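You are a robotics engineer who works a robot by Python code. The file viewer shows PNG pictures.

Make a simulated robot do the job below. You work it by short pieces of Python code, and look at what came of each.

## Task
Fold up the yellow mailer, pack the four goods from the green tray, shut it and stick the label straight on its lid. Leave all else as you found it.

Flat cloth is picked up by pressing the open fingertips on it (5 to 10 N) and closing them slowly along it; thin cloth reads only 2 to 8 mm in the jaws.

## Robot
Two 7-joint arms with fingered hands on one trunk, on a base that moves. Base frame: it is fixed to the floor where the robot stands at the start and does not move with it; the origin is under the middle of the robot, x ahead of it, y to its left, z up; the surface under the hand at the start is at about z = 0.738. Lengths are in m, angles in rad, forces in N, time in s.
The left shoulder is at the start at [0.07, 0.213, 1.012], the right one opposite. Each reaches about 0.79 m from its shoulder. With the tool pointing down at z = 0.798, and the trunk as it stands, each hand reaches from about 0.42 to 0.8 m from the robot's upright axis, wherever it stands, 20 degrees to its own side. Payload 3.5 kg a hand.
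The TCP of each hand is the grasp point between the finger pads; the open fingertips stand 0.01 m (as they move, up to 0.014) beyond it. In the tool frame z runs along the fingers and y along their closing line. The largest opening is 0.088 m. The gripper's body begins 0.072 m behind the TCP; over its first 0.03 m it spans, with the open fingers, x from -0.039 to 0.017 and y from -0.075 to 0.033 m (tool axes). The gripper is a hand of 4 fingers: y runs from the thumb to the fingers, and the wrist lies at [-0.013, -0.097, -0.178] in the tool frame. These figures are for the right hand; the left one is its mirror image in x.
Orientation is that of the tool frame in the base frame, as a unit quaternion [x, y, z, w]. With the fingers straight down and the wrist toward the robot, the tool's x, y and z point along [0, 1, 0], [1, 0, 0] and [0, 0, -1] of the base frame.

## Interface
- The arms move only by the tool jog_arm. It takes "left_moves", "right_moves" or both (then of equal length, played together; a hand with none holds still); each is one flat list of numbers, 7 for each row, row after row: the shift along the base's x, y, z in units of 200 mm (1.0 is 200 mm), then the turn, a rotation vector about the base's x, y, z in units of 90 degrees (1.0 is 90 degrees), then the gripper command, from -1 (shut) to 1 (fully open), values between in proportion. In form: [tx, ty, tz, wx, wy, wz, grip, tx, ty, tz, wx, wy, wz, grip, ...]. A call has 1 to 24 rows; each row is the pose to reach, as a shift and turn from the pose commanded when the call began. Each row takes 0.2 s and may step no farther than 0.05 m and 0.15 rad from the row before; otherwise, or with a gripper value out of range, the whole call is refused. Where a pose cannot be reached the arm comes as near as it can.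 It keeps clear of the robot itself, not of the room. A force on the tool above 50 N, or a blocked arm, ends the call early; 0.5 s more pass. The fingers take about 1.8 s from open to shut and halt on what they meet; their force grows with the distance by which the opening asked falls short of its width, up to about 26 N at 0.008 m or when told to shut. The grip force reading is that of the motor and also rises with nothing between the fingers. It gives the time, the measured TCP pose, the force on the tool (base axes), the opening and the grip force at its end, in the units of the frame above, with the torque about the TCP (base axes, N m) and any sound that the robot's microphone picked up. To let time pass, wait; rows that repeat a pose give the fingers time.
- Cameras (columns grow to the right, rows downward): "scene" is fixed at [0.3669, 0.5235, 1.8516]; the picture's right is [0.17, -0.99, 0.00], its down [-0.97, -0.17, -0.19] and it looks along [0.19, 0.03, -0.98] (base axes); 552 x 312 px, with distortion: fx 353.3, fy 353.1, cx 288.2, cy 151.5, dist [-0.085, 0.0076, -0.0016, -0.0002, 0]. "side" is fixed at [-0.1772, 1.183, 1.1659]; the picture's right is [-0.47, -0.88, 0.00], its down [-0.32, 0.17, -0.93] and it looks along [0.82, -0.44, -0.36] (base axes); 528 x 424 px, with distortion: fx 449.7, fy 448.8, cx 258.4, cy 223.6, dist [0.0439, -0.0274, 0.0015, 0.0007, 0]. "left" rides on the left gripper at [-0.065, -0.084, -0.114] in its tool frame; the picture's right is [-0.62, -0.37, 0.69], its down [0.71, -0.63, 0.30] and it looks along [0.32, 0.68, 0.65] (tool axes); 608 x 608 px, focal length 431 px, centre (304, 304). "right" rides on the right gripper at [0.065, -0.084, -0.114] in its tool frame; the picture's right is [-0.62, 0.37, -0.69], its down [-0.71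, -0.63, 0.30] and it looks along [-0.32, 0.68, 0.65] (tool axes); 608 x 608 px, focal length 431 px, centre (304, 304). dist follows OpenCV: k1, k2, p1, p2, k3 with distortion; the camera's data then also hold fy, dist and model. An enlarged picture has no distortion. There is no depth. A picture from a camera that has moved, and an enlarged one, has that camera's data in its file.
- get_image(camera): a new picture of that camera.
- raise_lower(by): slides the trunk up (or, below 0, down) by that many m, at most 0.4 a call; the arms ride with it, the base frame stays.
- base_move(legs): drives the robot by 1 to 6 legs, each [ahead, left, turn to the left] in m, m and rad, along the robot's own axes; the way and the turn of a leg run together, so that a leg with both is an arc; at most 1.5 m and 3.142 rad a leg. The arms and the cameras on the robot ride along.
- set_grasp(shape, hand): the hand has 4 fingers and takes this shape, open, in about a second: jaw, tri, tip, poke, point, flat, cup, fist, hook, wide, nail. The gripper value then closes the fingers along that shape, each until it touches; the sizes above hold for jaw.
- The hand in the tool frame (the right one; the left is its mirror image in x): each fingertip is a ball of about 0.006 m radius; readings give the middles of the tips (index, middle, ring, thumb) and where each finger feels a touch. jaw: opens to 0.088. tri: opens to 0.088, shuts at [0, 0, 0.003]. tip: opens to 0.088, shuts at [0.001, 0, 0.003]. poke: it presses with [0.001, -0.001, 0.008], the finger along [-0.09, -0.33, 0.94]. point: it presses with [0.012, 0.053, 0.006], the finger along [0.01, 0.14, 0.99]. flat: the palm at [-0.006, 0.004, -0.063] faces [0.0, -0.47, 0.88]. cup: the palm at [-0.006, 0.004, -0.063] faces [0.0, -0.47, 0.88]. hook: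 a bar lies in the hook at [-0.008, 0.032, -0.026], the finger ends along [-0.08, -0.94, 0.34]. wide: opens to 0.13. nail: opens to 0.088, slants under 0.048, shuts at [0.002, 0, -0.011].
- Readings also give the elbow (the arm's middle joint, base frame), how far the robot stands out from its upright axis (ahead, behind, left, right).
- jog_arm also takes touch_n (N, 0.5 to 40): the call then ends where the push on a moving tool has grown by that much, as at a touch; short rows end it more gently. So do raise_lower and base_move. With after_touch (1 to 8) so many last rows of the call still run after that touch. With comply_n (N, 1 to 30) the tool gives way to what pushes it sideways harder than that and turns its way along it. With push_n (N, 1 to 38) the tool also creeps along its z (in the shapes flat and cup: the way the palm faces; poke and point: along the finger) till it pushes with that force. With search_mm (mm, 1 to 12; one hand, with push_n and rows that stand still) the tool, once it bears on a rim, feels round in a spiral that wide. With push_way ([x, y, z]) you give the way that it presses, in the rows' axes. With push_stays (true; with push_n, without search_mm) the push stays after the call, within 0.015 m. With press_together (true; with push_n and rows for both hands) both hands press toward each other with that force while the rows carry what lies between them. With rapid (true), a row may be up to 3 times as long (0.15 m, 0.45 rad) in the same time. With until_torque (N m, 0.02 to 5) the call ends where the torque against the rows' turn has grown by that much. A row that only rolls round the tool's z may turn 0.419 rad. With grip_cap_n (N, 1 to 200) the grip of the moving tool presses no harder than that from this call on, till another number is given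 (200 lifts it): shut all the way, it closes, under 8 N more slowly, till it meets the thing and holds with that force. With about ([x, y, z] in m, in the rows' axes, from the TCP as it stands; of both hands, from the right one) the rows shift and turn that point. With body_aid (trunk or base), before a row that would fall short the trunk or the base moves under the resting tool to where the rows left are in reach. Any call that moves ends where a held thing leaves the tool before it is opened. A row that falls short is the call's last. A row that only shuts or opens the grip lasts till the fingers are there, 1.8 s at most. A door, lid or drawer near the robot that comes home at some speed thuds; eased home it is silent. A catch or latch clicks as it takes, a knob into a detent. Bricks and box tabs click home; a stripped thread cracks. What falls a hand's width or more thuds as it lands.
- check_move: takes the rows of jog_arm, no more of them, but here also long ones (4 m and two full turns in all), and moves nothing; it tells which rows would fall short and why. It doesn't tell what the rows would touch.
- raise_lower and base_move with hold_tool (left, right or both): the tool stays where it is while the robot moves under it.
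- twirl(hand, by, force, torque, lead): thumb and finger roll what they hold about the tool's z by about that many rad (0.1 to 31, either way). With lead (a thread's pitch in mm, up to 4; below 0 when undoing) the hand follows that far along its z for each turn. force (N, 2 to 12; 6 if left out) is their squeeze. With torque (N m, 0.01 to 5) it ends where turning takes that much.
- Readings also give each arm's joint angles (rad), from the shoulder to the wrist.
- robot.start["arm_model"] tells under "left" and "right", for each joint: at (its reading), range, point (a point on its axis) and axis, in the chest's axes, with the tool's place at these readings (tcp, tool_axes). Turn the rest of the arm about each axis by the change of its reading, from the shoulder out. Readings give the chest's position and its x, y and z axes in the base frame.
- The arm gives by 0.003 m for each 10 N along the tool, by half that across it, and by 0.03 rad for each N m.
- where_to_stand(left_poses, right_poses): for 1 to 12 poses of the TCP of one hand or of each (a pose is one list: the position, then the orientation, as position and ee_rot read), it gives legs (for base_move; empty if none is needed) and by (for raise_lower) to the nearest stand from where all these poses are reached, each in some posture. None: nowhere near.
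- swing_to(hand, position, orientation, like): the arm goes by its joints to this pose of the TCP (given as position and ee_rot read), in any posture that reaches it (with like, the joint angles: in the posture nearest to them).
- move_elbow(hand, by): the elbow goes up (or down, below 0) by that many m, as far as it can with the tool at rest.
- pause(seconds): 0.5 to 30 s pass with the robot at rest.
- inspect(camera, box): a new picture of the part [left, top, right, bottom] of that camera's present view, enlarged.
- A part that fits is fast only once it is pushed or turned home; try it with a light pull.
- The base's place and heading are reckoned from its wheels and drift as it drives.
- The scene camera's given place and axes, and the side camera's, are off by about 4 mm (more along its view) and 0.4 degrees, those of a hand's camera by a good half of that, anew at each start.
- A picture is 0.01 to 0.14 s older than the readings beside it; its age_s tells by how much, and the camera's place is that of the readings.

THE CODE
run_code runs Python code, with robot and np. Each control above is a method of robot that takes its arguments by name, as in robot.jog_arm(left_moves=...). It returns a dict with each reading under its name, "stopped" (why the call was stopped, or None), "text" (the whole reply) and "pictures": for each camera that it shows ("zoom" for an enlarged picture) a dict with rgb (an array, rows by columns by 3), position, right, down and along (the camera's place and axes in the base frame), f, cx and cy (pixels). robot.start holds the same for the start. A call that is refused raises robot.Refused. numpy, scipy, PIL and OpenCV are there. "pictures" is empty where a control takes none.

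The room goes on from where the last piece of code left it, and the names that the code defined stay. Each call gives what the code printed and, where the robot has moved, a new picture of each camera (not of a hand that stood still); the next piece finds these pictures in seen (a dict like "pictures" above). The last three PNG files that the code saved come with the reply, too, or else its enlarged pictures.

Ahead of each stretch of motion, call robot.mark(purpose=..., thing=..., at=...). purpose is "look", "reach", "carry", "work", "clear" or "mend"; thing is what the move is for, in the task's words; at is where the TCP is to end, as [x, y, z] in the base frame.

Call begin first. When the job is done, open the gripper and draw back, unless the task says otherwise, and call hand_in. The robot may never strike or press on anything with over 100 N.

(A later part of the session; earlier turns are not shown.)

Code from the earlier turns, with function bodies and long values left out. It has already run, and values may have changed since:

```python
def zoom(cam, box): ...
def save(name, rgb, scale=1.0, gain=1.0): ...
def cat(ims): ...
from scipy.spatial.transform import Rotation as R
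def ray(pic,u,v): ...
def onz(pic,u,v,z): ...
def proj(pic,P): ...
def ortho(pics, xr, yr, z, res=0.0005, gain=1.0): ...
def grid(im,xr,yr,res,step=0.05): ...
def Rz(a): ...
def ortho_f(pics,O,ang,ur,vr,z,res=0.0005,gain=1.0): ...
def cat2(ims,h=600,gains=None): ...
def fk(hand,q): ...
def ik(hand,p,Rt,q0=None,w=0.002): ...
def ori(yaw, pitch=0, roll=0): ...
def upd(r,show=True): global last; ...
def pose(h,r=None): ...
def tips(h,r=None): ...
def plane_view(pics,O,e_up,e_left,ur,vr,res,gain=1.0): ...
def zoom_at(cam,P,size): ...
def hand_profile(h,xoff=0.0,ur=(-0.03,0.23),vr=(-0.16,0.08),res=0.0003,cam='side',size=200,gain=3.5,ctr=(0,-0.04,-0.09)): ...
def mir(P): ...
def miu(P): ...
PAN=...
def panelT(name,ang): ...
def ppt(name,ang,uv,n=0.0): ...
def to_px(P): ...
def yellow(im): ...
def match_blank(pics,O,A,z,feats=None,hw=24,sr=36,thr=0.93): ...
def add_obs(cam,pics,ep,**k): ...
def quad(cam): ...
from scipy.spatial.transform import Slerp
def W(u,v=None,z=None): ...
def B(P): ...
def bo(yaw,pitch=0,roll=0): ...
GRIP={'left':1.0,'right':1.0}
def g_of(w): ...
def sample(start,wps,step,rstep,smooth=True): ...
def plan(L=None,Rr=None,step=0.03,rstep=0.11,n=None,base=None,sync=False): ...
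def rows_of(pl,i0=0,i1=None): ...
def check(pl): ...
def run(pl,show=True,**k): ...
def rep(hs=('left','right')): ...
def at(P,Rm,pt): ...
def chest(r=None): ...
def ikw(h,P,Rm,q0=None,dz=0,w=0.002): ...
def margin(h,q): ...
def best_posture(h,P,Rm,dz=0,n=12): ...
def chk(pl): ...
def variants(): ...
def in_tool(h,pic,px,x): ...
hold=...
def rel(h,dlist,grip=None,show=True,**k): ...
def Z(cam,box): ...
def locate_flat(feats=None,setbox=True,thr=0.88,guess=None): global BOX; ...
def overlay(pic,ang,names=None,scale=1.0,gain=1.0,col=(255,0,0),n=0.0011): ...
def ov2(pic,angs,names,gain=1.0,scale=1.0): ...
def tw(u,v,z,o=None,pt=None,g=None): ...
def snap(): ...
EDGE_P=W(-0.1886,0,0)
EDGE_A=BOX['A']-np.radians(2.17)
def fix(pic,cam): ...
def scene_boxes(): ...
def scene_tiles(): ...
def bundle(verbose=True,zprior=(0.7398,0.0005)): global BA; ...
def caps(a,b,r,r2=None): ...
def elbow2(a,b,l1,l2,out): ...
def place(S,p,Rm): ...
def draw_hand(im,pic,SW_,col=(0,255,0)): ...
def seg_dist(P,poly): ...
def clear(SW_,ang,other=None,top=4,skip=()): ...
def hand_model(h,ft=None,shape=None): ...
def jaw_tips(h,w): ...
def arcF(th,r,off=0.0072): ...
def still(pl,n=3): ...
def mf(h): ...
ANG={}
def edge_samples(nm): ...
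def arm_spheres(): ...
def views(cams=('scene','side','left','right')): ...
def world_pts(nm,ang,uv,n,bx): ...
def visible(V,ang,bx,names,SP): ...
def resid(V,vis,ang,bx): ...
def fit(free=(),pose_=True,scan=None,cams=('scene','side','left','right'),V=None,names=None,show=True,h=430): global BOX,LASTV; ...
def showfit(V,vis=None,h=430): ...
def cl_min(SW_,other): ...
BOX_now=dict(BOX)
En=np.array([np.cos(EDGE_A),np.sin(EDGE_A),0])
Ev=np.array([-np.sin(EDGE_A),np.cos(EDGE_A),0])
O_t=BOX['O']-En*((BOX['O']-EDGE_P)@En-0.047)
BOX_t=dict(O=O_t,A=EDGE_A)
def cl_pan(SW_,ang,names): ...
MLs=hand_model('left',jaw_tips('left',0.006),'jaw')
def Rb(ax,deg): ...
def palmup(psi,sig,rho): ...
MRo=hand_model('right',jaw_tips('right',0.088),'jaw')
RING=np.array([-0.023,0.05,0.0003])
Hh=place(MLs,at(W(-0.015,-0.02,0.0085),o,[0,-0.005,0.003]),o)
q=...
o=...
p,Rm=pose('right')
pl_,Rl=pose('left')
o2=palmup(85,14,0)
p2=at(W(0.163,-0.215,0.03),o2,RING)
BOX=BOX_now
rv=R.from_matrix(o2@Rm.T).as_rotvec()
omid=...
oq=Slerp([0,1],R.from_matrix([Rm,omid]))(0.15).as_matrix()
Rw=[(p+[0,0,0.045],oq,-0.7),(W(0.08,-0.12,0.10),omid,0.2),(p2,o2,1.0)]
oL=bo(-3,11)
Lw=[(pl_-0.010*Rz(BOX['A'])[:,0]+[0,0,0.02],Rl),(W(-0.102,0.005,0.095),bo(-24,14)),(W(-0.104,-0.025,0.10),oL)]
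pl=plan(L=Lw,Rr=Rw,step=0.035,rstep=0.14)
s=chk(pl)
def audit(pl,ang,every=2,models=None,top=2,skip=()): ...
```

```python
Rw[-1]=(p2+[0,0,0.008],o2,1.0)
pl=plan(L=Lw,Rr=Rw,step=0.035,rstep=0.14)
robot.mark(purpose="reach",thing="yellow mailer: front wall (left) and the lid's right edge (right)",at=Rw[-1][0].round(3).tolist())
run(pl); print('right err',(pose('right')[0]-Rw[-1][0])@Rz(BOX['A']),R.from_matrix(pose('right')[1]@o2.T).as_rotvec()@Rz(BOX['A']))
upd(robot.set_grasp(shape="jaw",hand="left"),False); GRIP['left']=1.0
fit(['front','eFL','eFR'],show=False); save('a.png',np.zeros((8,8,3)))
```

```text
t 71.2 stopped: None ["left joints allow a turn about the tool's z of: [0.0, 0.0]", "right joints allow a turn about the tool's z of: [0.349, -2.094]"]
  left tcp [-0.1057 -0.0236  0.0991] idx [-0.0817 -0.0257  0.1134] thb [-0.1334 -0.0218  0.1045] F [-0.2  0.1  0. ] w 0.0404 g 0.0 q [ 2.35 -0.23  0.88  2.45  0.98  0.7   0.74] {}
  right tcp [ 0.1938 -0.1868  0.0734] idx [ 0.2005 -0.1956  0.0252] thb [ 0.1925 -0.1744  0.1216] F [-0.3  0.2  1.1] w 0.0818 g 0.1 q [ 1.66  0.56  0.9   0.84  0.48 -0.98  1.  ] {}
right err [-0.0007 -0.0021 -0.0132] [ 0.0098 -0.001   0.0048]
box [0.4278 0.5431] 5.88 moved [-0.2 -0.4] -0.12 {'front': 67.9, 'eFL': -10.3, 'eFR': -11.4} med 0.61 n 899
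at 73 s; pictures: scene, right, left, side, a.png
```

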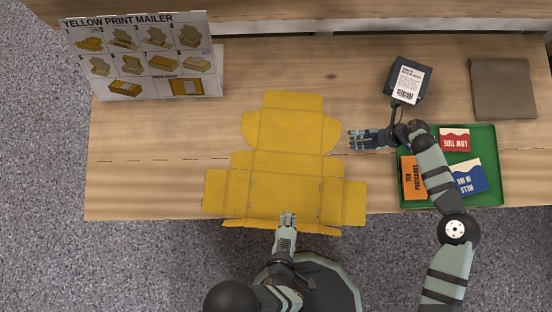

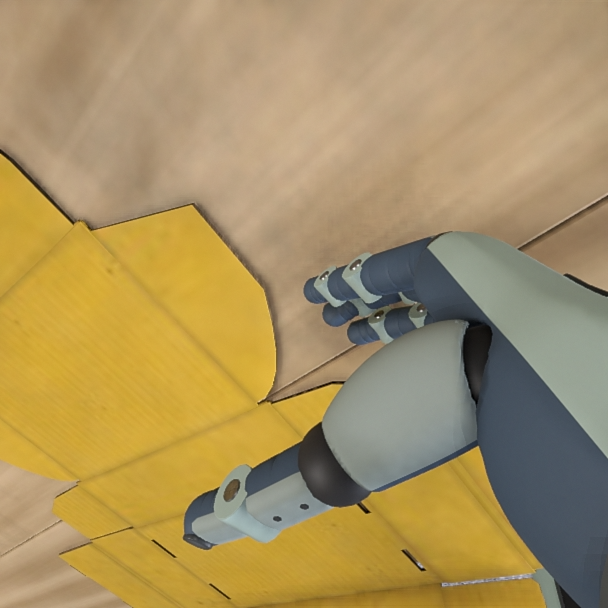

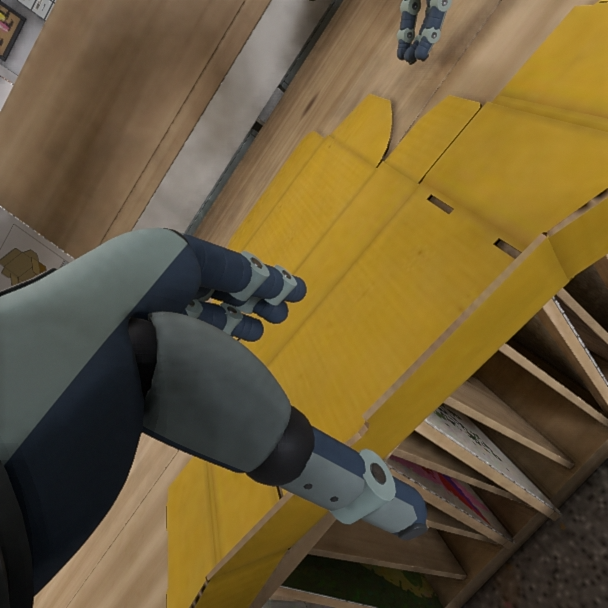

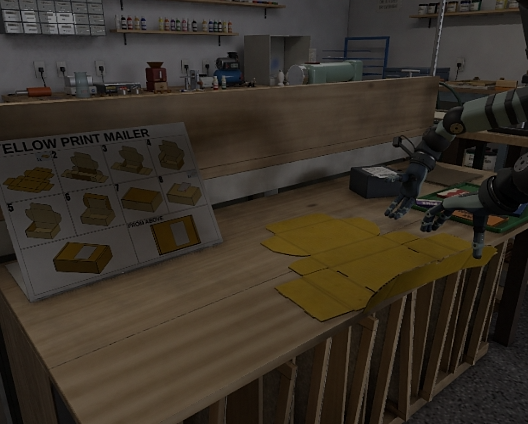

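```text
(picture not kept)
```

```python
oL=bo(-2,13); pg=W(-0.0935,-0.025,0.047)
pl=plan(L=[(pg+Rz(BOX['A'])@[-0.005,0,0.025],oL,0.3),(pg,oL,-0.3)],step=0.018); s=chk(pl); print(s)
def grip_to(h,g,**k):
    r=robot.jog_arm(**{h+'_moves':[0,0,0,0,0,0,g]},**k); upd(r,False); GRIP[h]=g; rep([h]); return r
if 'short' not in s:
    robot.mark(purpose="reach",thing="yellow mailer's front wall",at=pg.round(3).tolist())
    run(pl,show=False); grip_to('left',-1.0,grip_cap_n=12)
    p,Rm=pose('left'); pb=B(p); dA=EDGE_A-BOX['A']
    p_down=Rz(EDGE_A)@pb+BOX_t['O']; R_dn=Rz(dA)@Rm
    pl=plan(L=[(p+[0,0,0.025],Rm),(p_down+[0,0,0.07]+0.008*En,R_dn)],step=0.014,rstep=0.04); s=chk(pl); print(s)
    if 'short' not in s:
        robot.mark(purpose="carry",thing="yellow mailer: lift its front to get under the lid",at=pl['left']['P'][-1].round(3).tolist())
        run(pl)
```

```text
N=3 every row is in reach
t 77.8 stopped: None ["left joints allow a turn about the tool's z of: [0.0, -0.175]"]
  left tcp [-0.0911 -0.0264  0.0475] idx [-0.0878 -0.0312  0.0448] thb [-0.0987 -0.0264  0.0428] F [0.6 0.3 0.1] w 0.0001 g 12.3 q [ 2.03 -0.24  0.84  2.31  1.22  0.87  0.78] {'left_touch': [[-0.0054, -0.0013, 0.0042], [0.0092, -0.0012, 0.0032], [0.0241, -0.0011, 0.0017], [0.0, -0.0051, 0.0016]]}
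  right tcp [ 0.1945 -0.1861  0.0732] F [-0.5  0.6 -1.5]
N=6 every row is in reach
t 79.7 stopped: None ["left joints allow a turn about the tool's z of: [0.349, 0.0]"]
  left tcp [-0.0964 -0.0364  0.1179] idx [-0.0925 -0.0408  0.1152] thb [-0.1038 -0.0384  0.1131] F [-0.5 -1.1 -0.5] w 0.0001 g 12.1 q [ 2.31 -0.26  1.04  2.39  1.25  0.54  0.93] {'left_touch': [[-0.0052, -0.0004, 0.0028], [0.008, -0.002, 0.0028], [0.0233, -0.0038, 0.0004], [0.0, -0.0041, 0.0028]]}
  right tcp [ 0.1943 -0.1863  0.0732] F [-0.5 -0.4 -0.9]
at 80 s; pictures: scene, left, side
```

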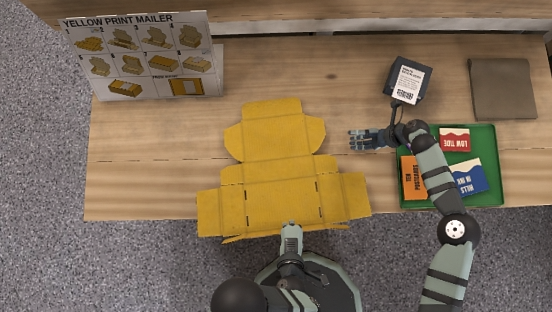

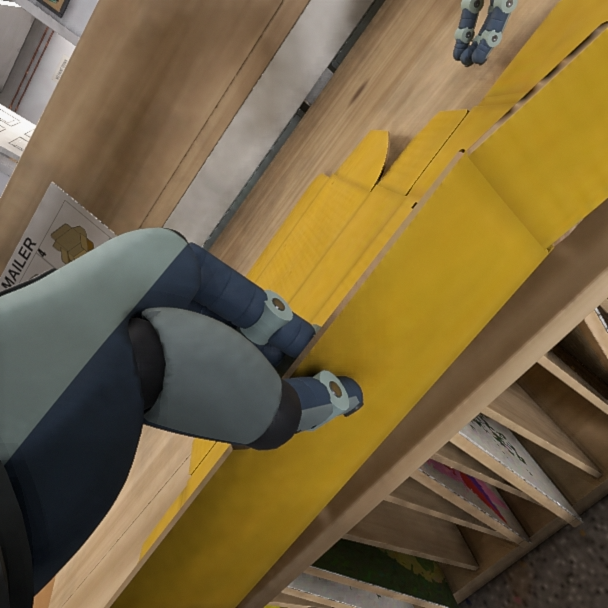

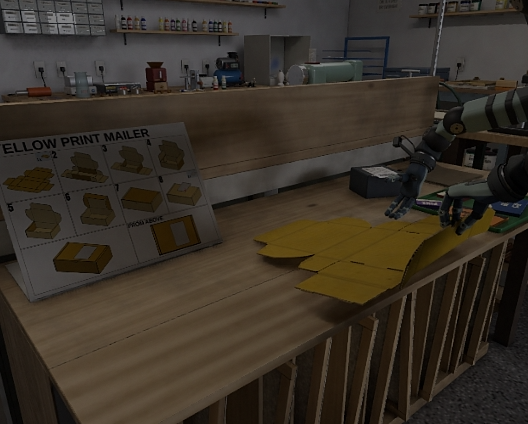

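```python
def panelT(name,ang):
    par,hp,ax,_=PAN[name]
    if par is None:
        if ang.get('_p',0) or ang.get('_r',0) or ang.get('_z',0):
            return R.from_euler('xy',[ang.get('_r',0),ang.get('_p',0)],degrees=True).as_matrix(),np.array([0,0,ang.get('_z',0)*0.001])
        return np.eye(3),np.zeros(3)
    Rp,tp=panelT(par,ang); hp=np.array([*hp,0.]); Ri=R.from_rotvec(np.array([*ax,0.])*np.radians(ang.get(name,0))).as_matrix()
    return Rp@Ri, Rp@(hp-Ri@hp)+tp
BOX=dict(O=BOX_t['O']+0.006*En,A=EDGE_A+0.02); ANG.update(_z=57,_p=9.3,_r=0,front=77)
V=views(); fit(['_z','_p','_r','front'],V=V,show=False); fit(['_z','_p','_r','front','back','lid'],V=V,h=330)
for nm,uv in [('dR',(0.16,-0.13)),('dR',(0.207,-0.16)),('lid',(0.16,-0.09)),('eBR',(0.1375,-0.156))]: print(nm,ppt(nm,ANG,uv))
print(B(tips('right')),np.degrees(BOX['A']-EDGE_A))
```

```text
box [0.4048 0.5444] 17.89 moved [-14.    6.2] 4.33 {'front': 72.4, 'eFL': -10.3, 'eFR': -11.4, '_z': 53.3, '_p': 8.9, '_r': -1.1} med 0.76 n 746
box [0.4046 0.5445] 17.9 moved [-0.1  0.1] 0.01 {'front': 71.1, 'eFL': -10.3, 'eFR': -11.4, '_z': 53.7, '_p': 9.5, '_r': -1.1, 'back': 0.1, 'lid': 1.3} med 0.68 n 745
dR [[ 0.1583 -0.13    0.0302]]
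dR [[ 0.2049 -0.1599  0.0241]]
lid [[ 0.1582 -0.09    0.0295]]
eBR [[ 0.1361 -0.156   0.034 ]]
[[ 0.1776 -0.2409  0.0249]
 [ 0.1634 -0.2367  0.0232]
 [ 0.1484 -0.2377  0.0238]
 [ 0.1743 -0.2188  0.1214]] 5.482484242269963
at 82 s; pictures: fit.png
```

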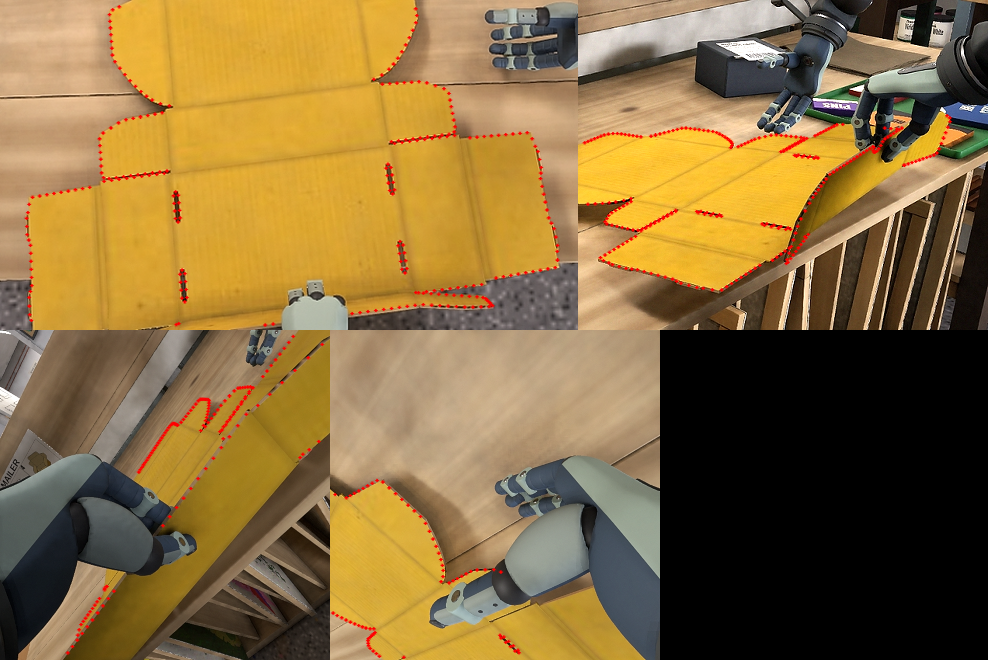

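```python
p,Rm=pose('left'); dA=EDGE_A-BOX['A']
O_new=p+Rz(dA)@(BOX['O']-p); sh=En*(0.046-(O_new-EDGE_P)@En); O_new=O_new+sh
BOX=dict(O=O_new,A=EDGE_A); pL1=p+sh; RL1=Rz(dA)@Rm
o2=palmup(88,8,0)
pl=plan(L=[(p+sh*0.7,Rz(dA*0.7)@Rm),(pL1,RL1)],Rr=[(at(W(0.163,-0.185,0.0115),o2,RING),o2),(at(W(0.163,-0.112,0.0105),o2,RING),o2)],step=0.016,rstep=0.04,sync=True)
s=chk(pl); print(s); audit({'right':pl['right']},ANG,2,top=3)
if 'short' not in s:
    robot.mark(purpose="reach",thing="yellow mailer: under the lid",at=pl['right']['P'][-1].round(3).tolist())
    run(pl)
    robot.mark(purpose="carry",thing="yellow mailer: set its front down",at=(pL1-[0,0,0.072]).round(3).tolist())
    run(plan(L=[(pL1-[0,0,0.072],RL1)],step=0.016))
    ANG.update(_z=6,_p=-6,_r=-2,front=68); V=views(); fit(['_z','_p','_r'],V=V,show=False); fit(['_z','_p','_r','front','back','lid','dR'],V=V,h=330)
```

```text
N=8 every row is in reach
0 r: middle/bench 9 index/bench 10 ring/bench 10
2 r: middle/bench -0 ring/bench 1 index/bench 1
4 r: middle/bench -1 ring/bench 0 index/bench 0
6 r: middle/bench -1 ring/bench -0 index/bench 0
7 r: index/dR -6 middle/bench -1 ring/bench -0
t 86.4 stopped: None ["left joints allow a turn about the tool's z of: [0.175, -0.175]", "right joints allow a turn about the tool's z of: [0.175, -1.92]"]
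  left tcp [-0.0802 -0.0241  0.1169] idx [-0.0761 -0.0293  0.1138] thb [-0.0867 -0.0244  0.1135] F [-0.2  0.2 -0.1] w 0.0001 g 11.9 q [ 2.29 -0.18  1.01  2.4   1.18  0.63  0.76] {'left_touch': [[-0.0058, 0.0011, 0.0042], [0.0082, -0.0018, 0.0031], [0.0212, -0.0054, 0.0006], [0.0002, -0.0029, 0.0037]]}
  right tcp [ 0.1873 -0.1082  0.0594] idx [ 0.1932 -0.1133  0.0105] thb [ 0.187  -0.0999  0.1085] F [ 1.  -0.8  1.8] w 0.0819 g 0.1 q [ 1.54  0.4   1.01  0.76  0.41 -0.93  1.07] {'right_touch': [None, [-0.0087, 0.0607, -0.0087], None, None]}
t 87.9 stopped: None ["left joints allow a turn about the tool's z of: [0.0, 0.0]"]
  left tcp [-0.0809 -0.023   0.0478] idx [-0.0768 -0.0282  0.0447] thb [-0.0874 -0.0234  0.0444] F [-0.4 -0.2  2.3] w 0.0001 g 12.3 q [ 2.04 -0.32  0.84  2.29  1.24  0.83  0.87] {'left_touch': [[-0.0065, 0.0012, 0.004], [0.0082, -0.0014, 0.0027], [0.0221, -0.0052, 0.0003], [0.0001, -0.0035, 0.0024]]}
  right tcp [ 0.1873 -0.1079  0.0599] F [ 0.6 -1.5  4.7]
box [0.4129 0.5492] 18.05 moved [ 1.8 10.4] 5.64 {'front': 68.0, 'eFL': -10.3, 'eFR': -11.4, '_z': 5.1, '_p': -3.7, '_r': -0.1, 'back': 0.1, 'lid': 1.3} med 0.92 n 795
box [0.4129 0.5491] 18.09 moved [-0.1 -0.1] 0.04 {'front': 79.6, 'eFL': -10.3, 'eFR': -11.4, '_z': 4.0, '_p': -4.4, '_r': -0.0, 'back': -0.5, 'lid': 1.1, 'dR': 1.6} med 0.65 n 819
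at 88 s; pictures: scene, right, left, side, fit.png
```

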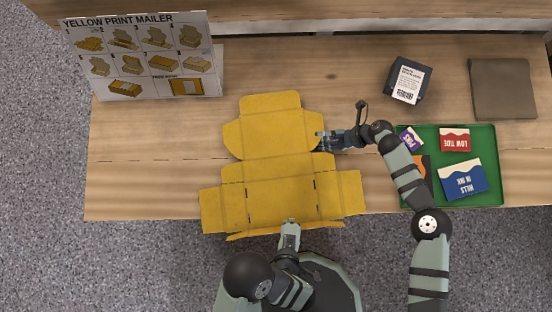

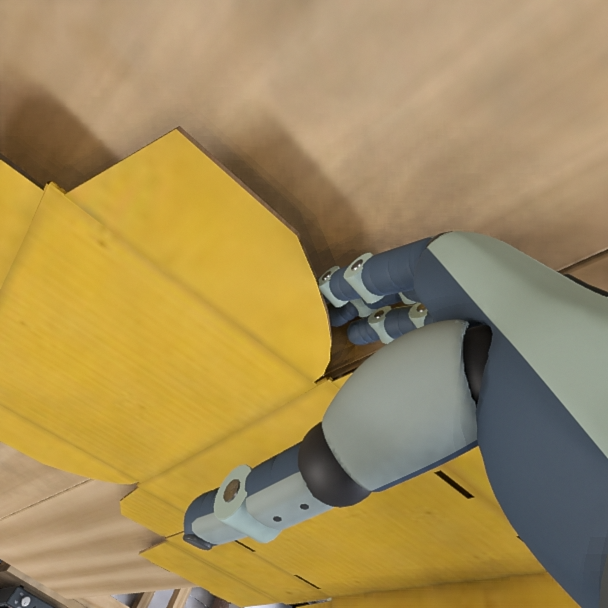

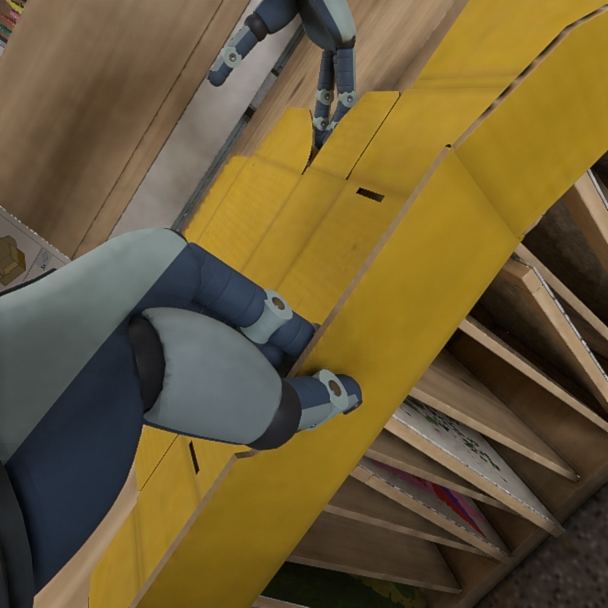

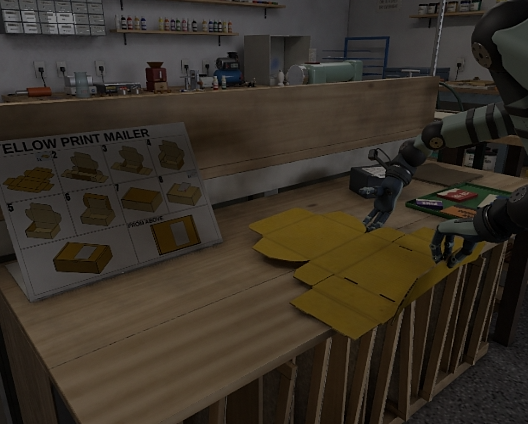

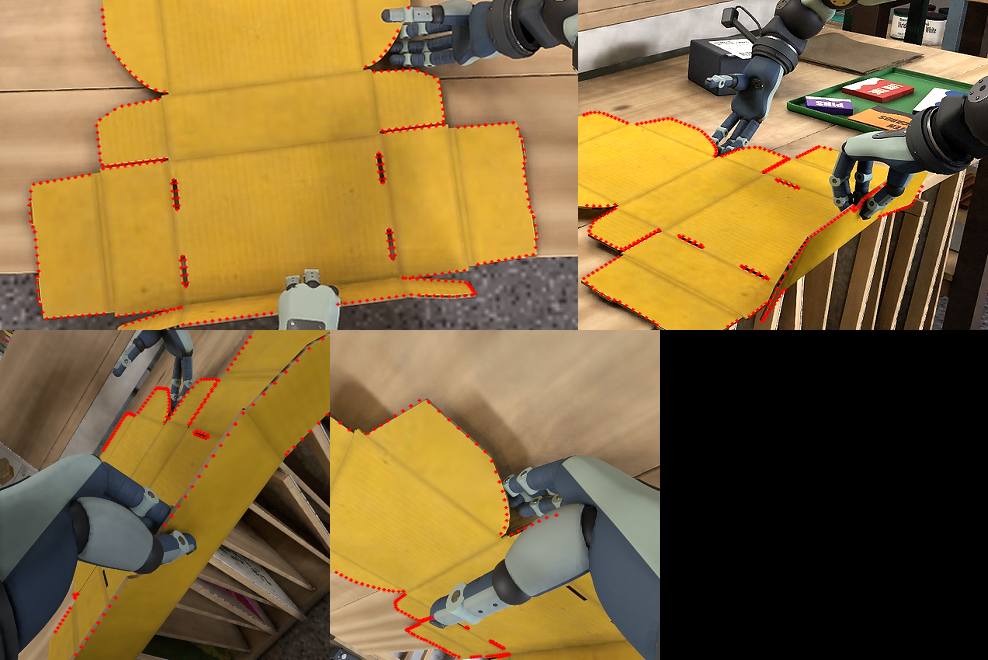

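```python
p,Rm=pose('left'); pr,Rr2=pose('right')
robot.mark(purpose="work",thing="yellow mailer: rock the lid up and get the fingers under it",at=(pr+0.015*Ev).round(3).tolist())
o2=palmup(85,14,0); ring=B(tips('right')[2]); print(ring)
pl=plan(L=[(p-[0,0,0.004],Rz(-0.03)@Rm),(p-[0,0,0.0055],Rz(-0.13)@Rm)],Rr=[(at(W(ring[0]+0.003,ring[1],0.0135),o2,RING),o2),(at(W(ring[0]+0.012,ring[1]+0.010,0.0135),o2,RING),o2)],step=0.004,rstep=0.04,sync=True)
print(chk(pl)); run(pl)
ANG.update(_z=7,_p=-8); V=views(); fit(['_z','_p','_r','front'],V=V,show=False); fit(['_z','_p','_r','front','back','lid','dR'],V=V,h=330); print(B(tips('right')),(BOX['O']-EDGE_P)@En)
```

```text
[ 0.1491 -0.1393  0.0098]
N=7 every row is in reach
t 90.5 stopped: None ["left joints allow a turn about the tool's z of: [0.0, -0.349]", "right joints allow a turn about the tool's z of: [0.0, -1.92]"]
  left tcp [-0.0827 -0.0249  0.0445] idx [-0.0794 -0.0333  0.0425] thb [-0.0888 -0.0251  0.0412] F [-2.5  2.   5.2] w 0.0001 g 11.8 q [ 1.99 -0.14  0.83  2.3   1.08  0.97  0.5 ] {'left_touch': [[-0.0084, 0.0018, 0.0036], [0.0073, -0.0028, 0.0024], None, [-0.0008, -0.0045, 0.002]]}
  right tcp [ 0.1852 -0.1175  0.0609] idx [ 0.1893 -0.1268  0.0128] thb [ 0.1855 -0.1044  0.109 ] F [0.3 0.2 0.4] w 0.0816 g 0.1 q [ 1.55  0.23  0.88  0.55  0.41 -1.05  1.1 ] {}
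box [0.4133 0.5471] 18.04 moved [-0.2 -2. ] -0.05 {'front': 86.4, 'eFL': -10.3, 'eFR': -11.4, '_z': 10.3, '_p': -11.0, '_r': -0.9, 'back': -0.5, 'lid': 1.1, 'dR': 1.6} med 0.86 n 779
box [0.4131 0.5471] 18.02 moved [-0.2  0.1] -0.03 {'front': 88.7, 'eFL': -10.3, 'eFR': -11.4, '_z': 9.7, '_p': -12.8, '_r': -0.9, 'back': -2.7, 'lid': 0.3, 'dR': 1.4} med 0.66 n 786
[[ 0.1899 -0.1246  0.0128]
 [ 0.1763 -0.1239  0.0122]
 [ 0.1619 -0.1249  0.0116]
 [ 0.1861 -0.1022  0.109 ]] 0.04754166461070435
at 91 s; pictures: scene, right, left, side, fit.png
```

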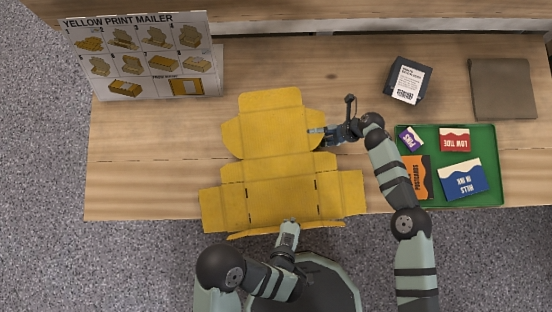

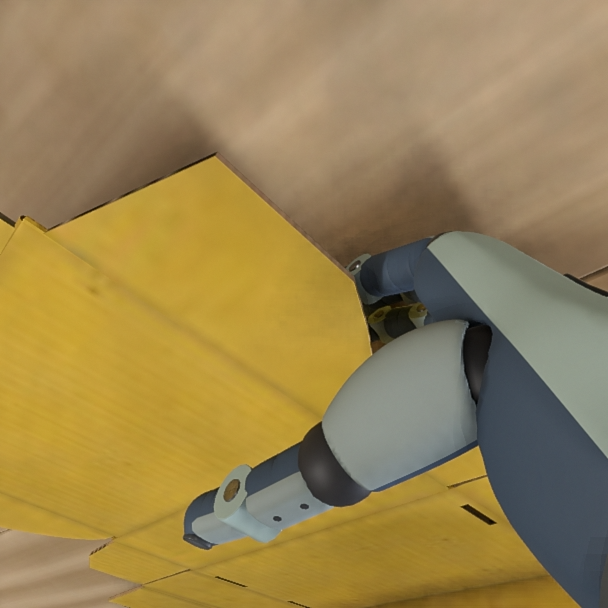

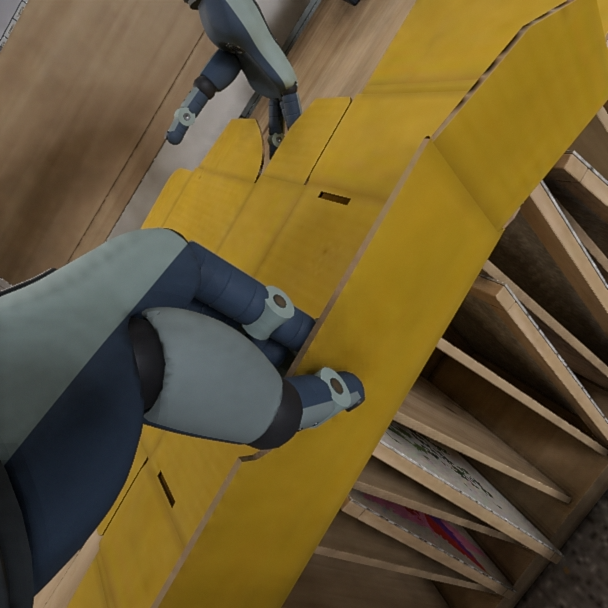

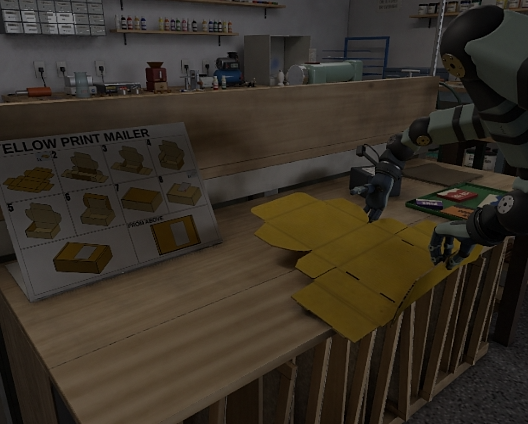

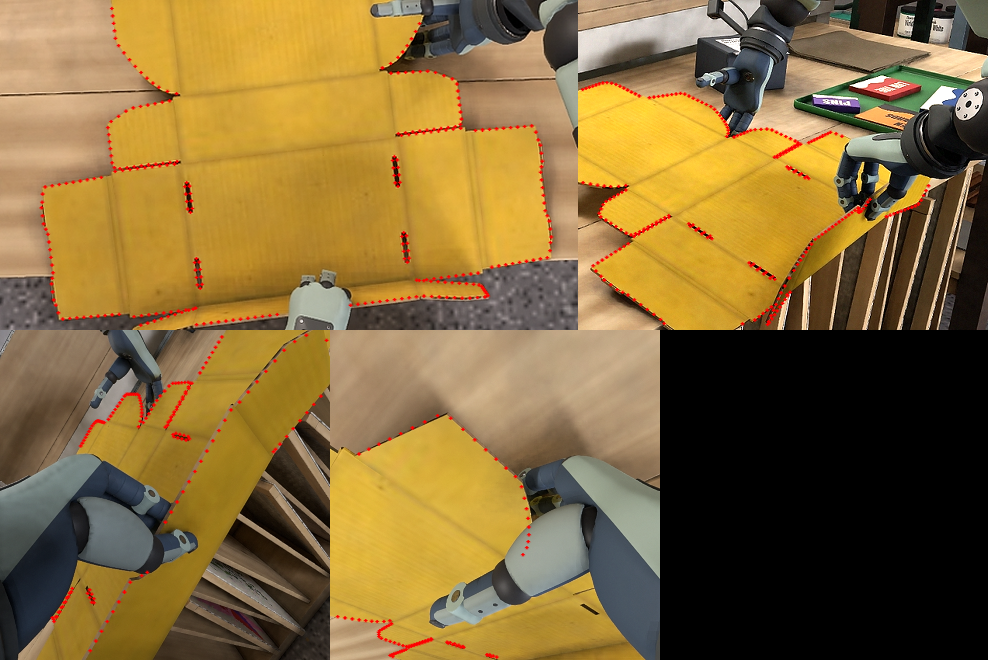

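```python
MRo=hand_model('right'); RING=np.array(last['right_fingertips'][2])
o2=palmup(84,-7,9); p2=at(W(0.157,-0.117,0.0265),o2,RING)
print(clear(place(MRo,p2,o2),ANG,top=6))
pl=plan(Rr=[(p2,o2)],step=0.01,rstep=0.1); s=chk(pl); print(s)
oh=bo(-25,14); ph=at(W(-0.012,-0.025,0.0088),oh,[0,-0.006,0.003])
p,Rm=pose('left')
Lw=[(p+[0,0,0.012],Rm,-0.55),(W(-0.082,-0.025,0.088),bo(-12,10),-0.55),(W(-0.035,-0.025,0.075),bo(-22,10),-0.8),(ph+[0,0,0.018],oh,g_of(0.004))]
pl2=plan(L=Lw,step=0.018); s2=chk(pl2); print(s2); audit(pl2,dict(ANG,front=68,_p=-8,_z=7),2,top=3)
```

```text
index/dR 9 middle/dR 10 palm/eBR 10 ring/dR 11 ring/eBR 11 ring/bench 11
N=5 every row is in reach
N=9 every row is in reach
0 l: thumb/front 1 index/front 29 middle/front 33
2 l: thumb/front 22 index/front 46 middle/front 49
4 l: thumb/front 44 index/front 64 thumb/base 65
6 l: thumb/base 42 middle/base 43 index/base 43
8 l: thumb/base 12 middle/base 14 index/base 14
at 93 s; pictures: scene, side
```

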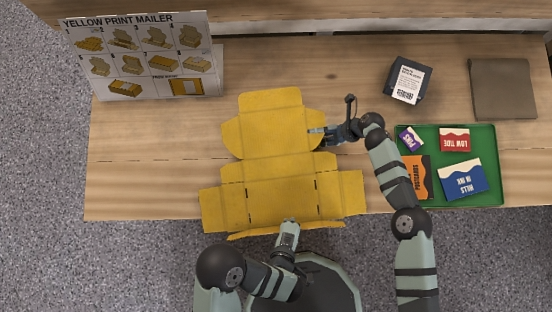

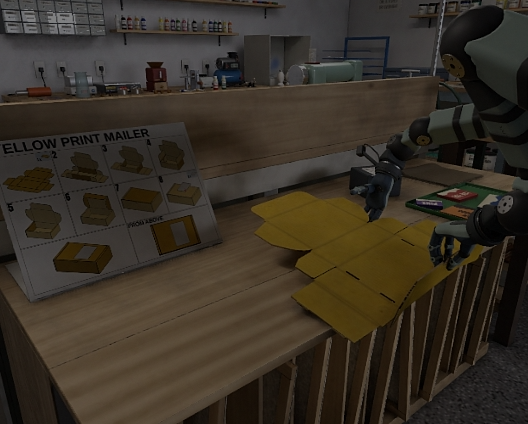

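```python
p2=at(W(0.157,-0.110,0.032),o2,RING); print(clear(place(MRo,p2,o2),ANG,top=4))
robot.mark(purpose="reach",thing="yellow mailer: under the lid",at=p2.round(3).tolist())
run(plan(Rr=[(p2,o2)],step=0.01,rstep=0.1),show=False)
p,Rm=pose('left')
robot.mark(purpose="clear",thing="yellow mailer's front wall",at=W(-0.10,-0.025,0.085).round(3).tolist())
rel('left',[(0,0,0.002),(-0.002,0,0.0035)],show=False); grip_to('left',-0.2)
Lw=[(W(-0.10,-0.025,0.086),bo(-10,10),-0.2),(W(-0.045,-0.025,0.085),bo(-20,10),-0.6),(ph+[0,0,0.016],oh,g_of(0.004))]
robot.mark(purpose="reach",thing="yellow mailer: hold the base down",at=ph.round(3).tolist())
run(plan(L=Lw,step=0.018),grip_cap_n=200)
ANG.update(front=68,_z=6,_p=-8); V=views(); fit(['_z','_p','_r','front'],V=V,show=False); fit(['_z','_p','_r','front','back','lid','dR'],V=V,h=330); print(B(tips('right')))
```

```text
index/dR 4 middle/dR 4 ring/dR 5 middle/lid 6
t 99.1 stopped: None ["left joints allow a turn about the tool's z of: [0.0, -0.349]"]
  left tcp [-0.0865 -0.0251  0.0455] idx [-0.0667 -0.0383  0.0479] thb [-0.1078 -0.0167  0.0368] F [0.7 0.3 0.6] w 0.035 g 0.0 q [ 2.   -0.16  0.84  2.32  1.11  0.96  0.54] {}
  right tcp [ 0.1719 -0.1202  0.0853] F [ 0.1 -0.6 -1.1]
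t 102.3 stopped: None ["left joints allow a turn about the tool's z of: [2.793, -1.571]"]
  left tcp [-0.0059 -0.0266  0.0286] idx [-0.0011 -0.034   0.0273] thb [-0.0123 -0.0227  0.0237] F [ 0.1  0.3 -0.4] w 0.0032 g 0.1 q [ 1.89  0.18  0.77  2.06  0.44  0.87 -0.44] {}
  right tcp [ 0.1719 -0.12    0.0852] F [-1.1  0.4 -0.3]
box [0.411  0.5432] 17.0 moved [-3.2 -3.1] -1.01 {'front': 65.5, 'eFL': -10.3, 'eFR': -11.4, '_z': 10.7, '_p': -13.4, '_r': -1.6, 'back': -2.7, 'lid': 0.3, 'dR': 1.4} med 0.67 n 740
box [0.411  0.5432] 17.01 moved [0.  0.1] 0.01 {'front': 64.2, 'eFL': -10.3, 'eFR': -11.4, '_z': 11.4, '_p': -13.1, '_r': -1.6, 'back': -3.3, 'lid': 1.6, 'dR': 1.7} med 0.65 n 741
[[ 0.1911 -0.1059  0.0363]
 [ 0.177  -0.104   0.0359]
 [ 0.163  -0.1047  0.0322]
 [ 0.168  -0.1195  0.1339]]
at 102 s; pictures: scene, right, left, side, fit.png
```

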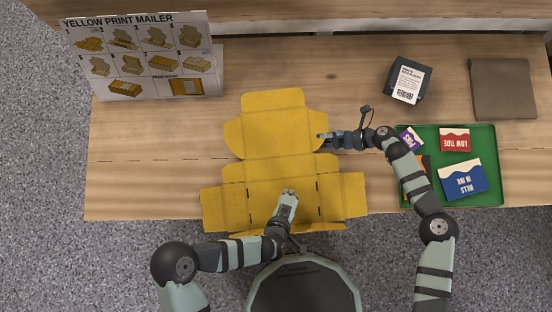

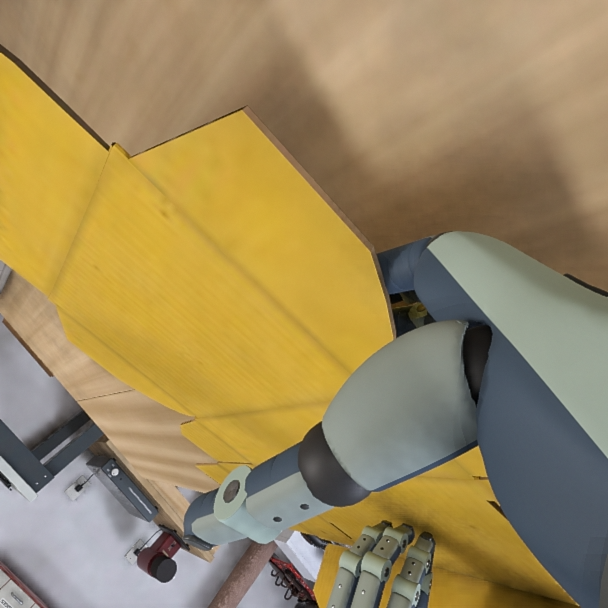

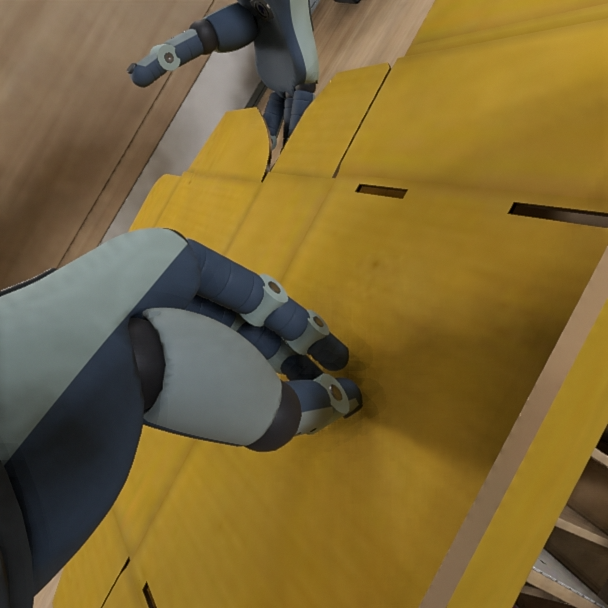

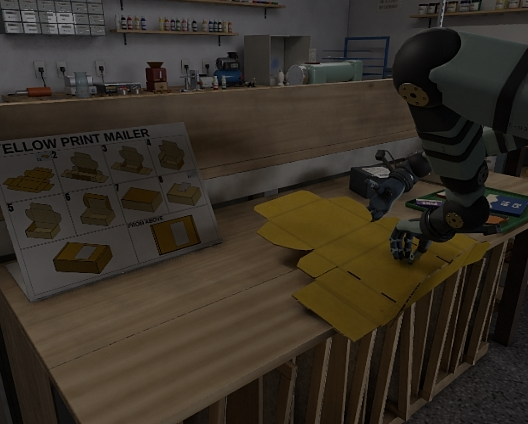

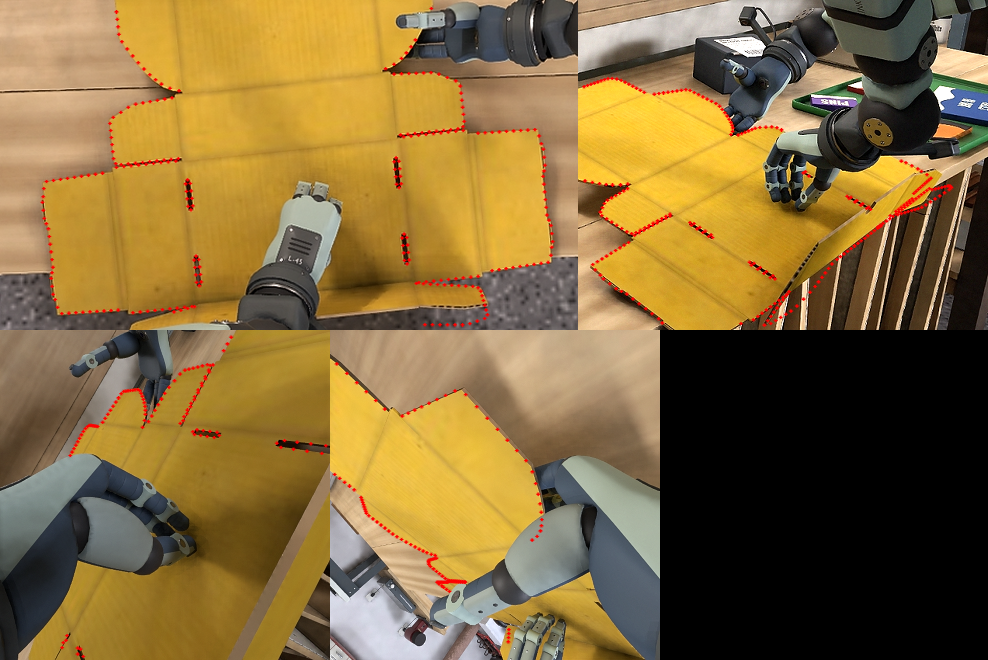

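```python
robot.mark(purpose="work",thing="yellow mailer: hold the base down",at=ph.round(3).tolist())
rel('left',[(0,0,-0.005),(0,0,-0.010),(0,0,-0.0135)],show=False)
hold('left',24,n=5)
ANG.update(_z=0,_p=0,_r=0,back=20,lid=2,front=78); V=views(); fit(['front','back','lid'],scan={'front':np.arange(60,92,2.),'back':np.arange(10,32,2.)},V=V,show=False); fit(['front','back','lid','dR','eFL','eFR'],V=V,h=330); print(B(tips('right')),B(tips('left')[3]))
```

```text
t 104.9 stopped: None ["left joints allow a turn about the tool's z of: [2.618, -1.571]"]
  left tcp [-0.0022 -0.023   0.0149] idx [ 0.0027 -0.0303  0.0136] thb [-0.007  -0.021   0.0108] F [-5.5  4.6 22.9] w 0.0033 g 0.0 q [ 1.86  0.17  0.74  2.03  0.37  0.89 -0.48] {'left_touch': [None, None, None, [-0.0028, -0.0087, 0.0104]]}
  right tcp [ 0.1756 -0.1131  0.0855] F [-0.4 -0.4 -3.8]
box [0.413  0.5437] 16.98 moved [ 2.  -0.1] -0.03 {'front': 82.8, 'eFL': -10.3, 'eFR': -11.4, '_z': 0.0, '_p': 0.0, '_r': 0.0, 'back': 22.2, 'lid': 3.0, 'dR': 1.7} med 0.71 n 756
box [0.4128 0.5438] 16.97 moved [-0.1  0.1] -0.02 {'front': 82.9, 'eFL': -11.1, 'eFR': -11.0, '_z': 0.0, '_p': 0.0, '_r': 0.0, 'back': 21.5, 'lid': 3.9, 'dR': 9.2} med 0.67 n 759
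[[ 0.1879 -0.105   0.0363]
 [ 0.1738 -0.1029  0.0362]
 [ 0.16   -0.1053  0.0313]
 [ 0.1646 -0.1186  0.1341]] [-0.0089 -0.0211  0.0108]
at 105 s; pictures: scene, left, side, fit.png
```

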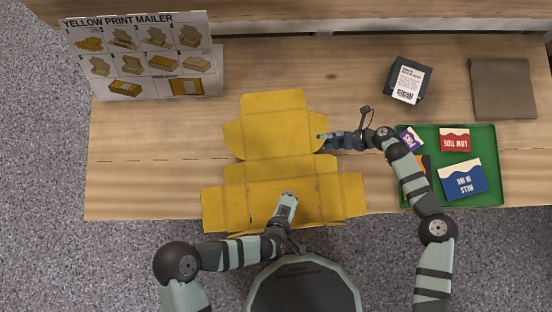

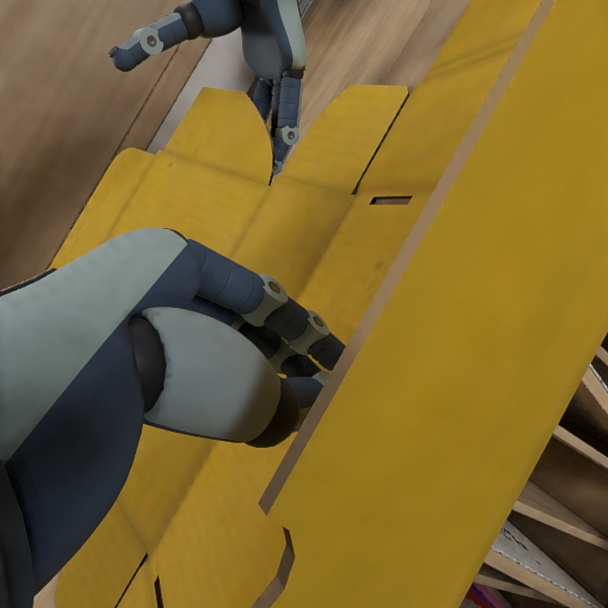

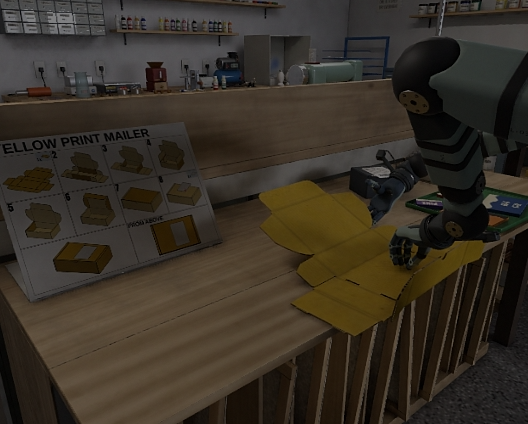

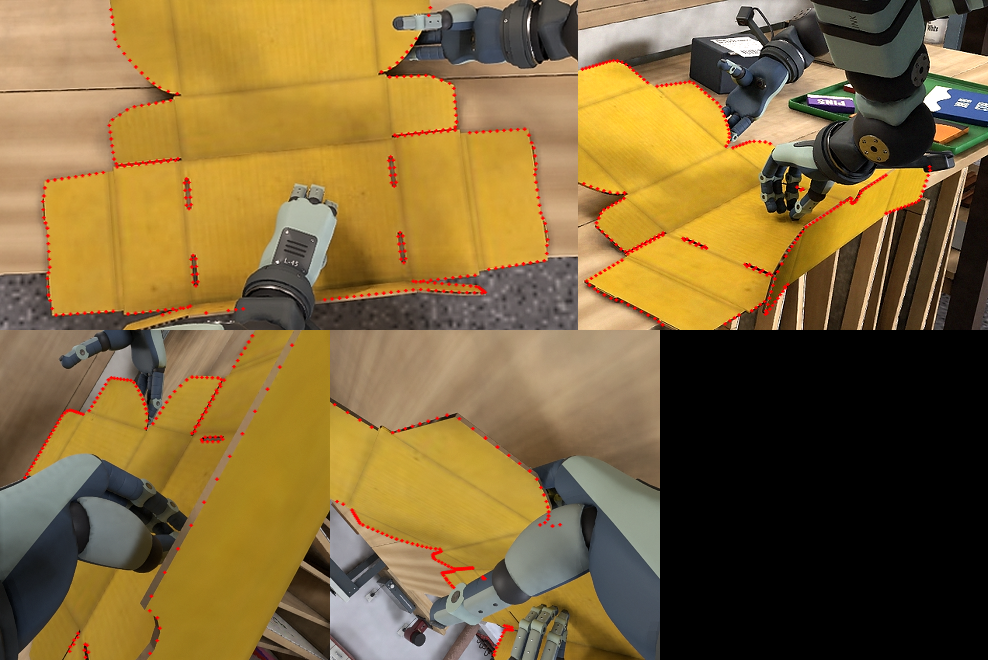

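```python
def lid_pose(th,ld,psi,sig,rho,uu=0.158,vv=-0.092):
    a=dict(ANG,back=th,lid=ld); P=W(ppt('lid',a,(uu,vv),-0.0072)[0]+[0,0,0.0011]); o=palmup(psi,sig,rho); return (at(P,o,RING),o)
Hh=place(hand_model('left'),*pose('left')); wps=[]
for th,ld,psi,sig,rho,vv in [(28,5,85,2,22,-0.099),(42,7,88,8,36,-0.093),(58,9,91,10,52,-0.092),(74,11,95,10,66,-0.092),(90,12,99,10,78,-0.092)]:
    wps.append(lid_pose(th,ld,psi,sig,rho,vv=vv)); print(th,clear(place(MRo,*wps[-1]),dict(ANG,back=th,lid=ld,dR=35),Hh,top=5))
pl=plan(Rr=wps,step=0.014,rstep=0.12); s=chk(pl); print(s)
if 'short' not in s:
    robot.mark(purpose="work",thing="yellow mailer: fold the back wall up",at=wps[-1][0].round(3).tolist())
    run(still(pl,2)); print(mf('right'))
    ANG.update(back=88,lid=12,dR=35); V=views(); fit(['back','lid','dR'],scan={'back':np.arange(70,100,3.),'lid':np.arange(-6,40,3.),'dR':np.arange(5,70,5.)},V=V,show=False); fit(['front','back','lid','dR','eBR'],V=V,h=330)
```

```text
28 ring/lid 0 ring/dR 1 middle/lid 2 middle/dR 3 index/lid 4
42 palm/dR 0 ring/lid 0 ring/dR 0 middle/lid 3 middle/dR 4
58 palm/dR -6 ring/lid 0 ring/dR 0 index/dR 2 middle/dR 3
74 palm/dR -10 ring/lid 0 ring/dR 1 middle/dR 2 middle/lid 4
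90 palm/dR -10 ring/lid 0 ring/dR 1 middle/dR 5 middle/lid 5
N=12 every row is in reach
t 108.3 stopped: None ["right joints allow a turn about the tool's z of: [4.014, -2.094]"]
  left tcp [-0.0035 -0.0246  0.0165] F [-3.3  3.8 25.4]
  right tcp [ 0.0343 -0.0868  0.1178] idx [ 0.0862 -0.0952  0.1129] thb [-0.0137 -0.0765  0.1261] F [ 3.5 -6.8 -5.5] w 0.0823 g 0.0 q [ 1.42  0.97  1.01  2.03 -0.44  0.32 -0.27] {'right_touch': [[0.0049, 0.0403, -0.0106], None, [-0.0239, 0.0459, -0.0025], None]}
[ 3.57 -6.73 -5.23]
box [0.4125 0.5442] 17.04 moved [-0.2  0.5] 0.07 {'front': 82.9, 'eFL': -11.1, 'eFR': -11.0, '_z': 0.0, '_p': 0.0, '_r': 0.0, 'back': 89.8, 'lid': -0.9, 'dR': 36.2} med 0.64 n 694
box [0.4127 0.5443] 17.07 moved [ 0.3 -0. ] 0.03 {'front': 82.2, 'eFL': -11.1, 'eFR': -11.0, '_z': 0.0, '_p': 0.0, '_r': 0.0, 'back': 90.0, 'lid': -1.0, 'dR': 36.3, 'eBR': 0.6} med 0.59 n 695
at 108 s; pictures: scene, right, side, fit.png
```

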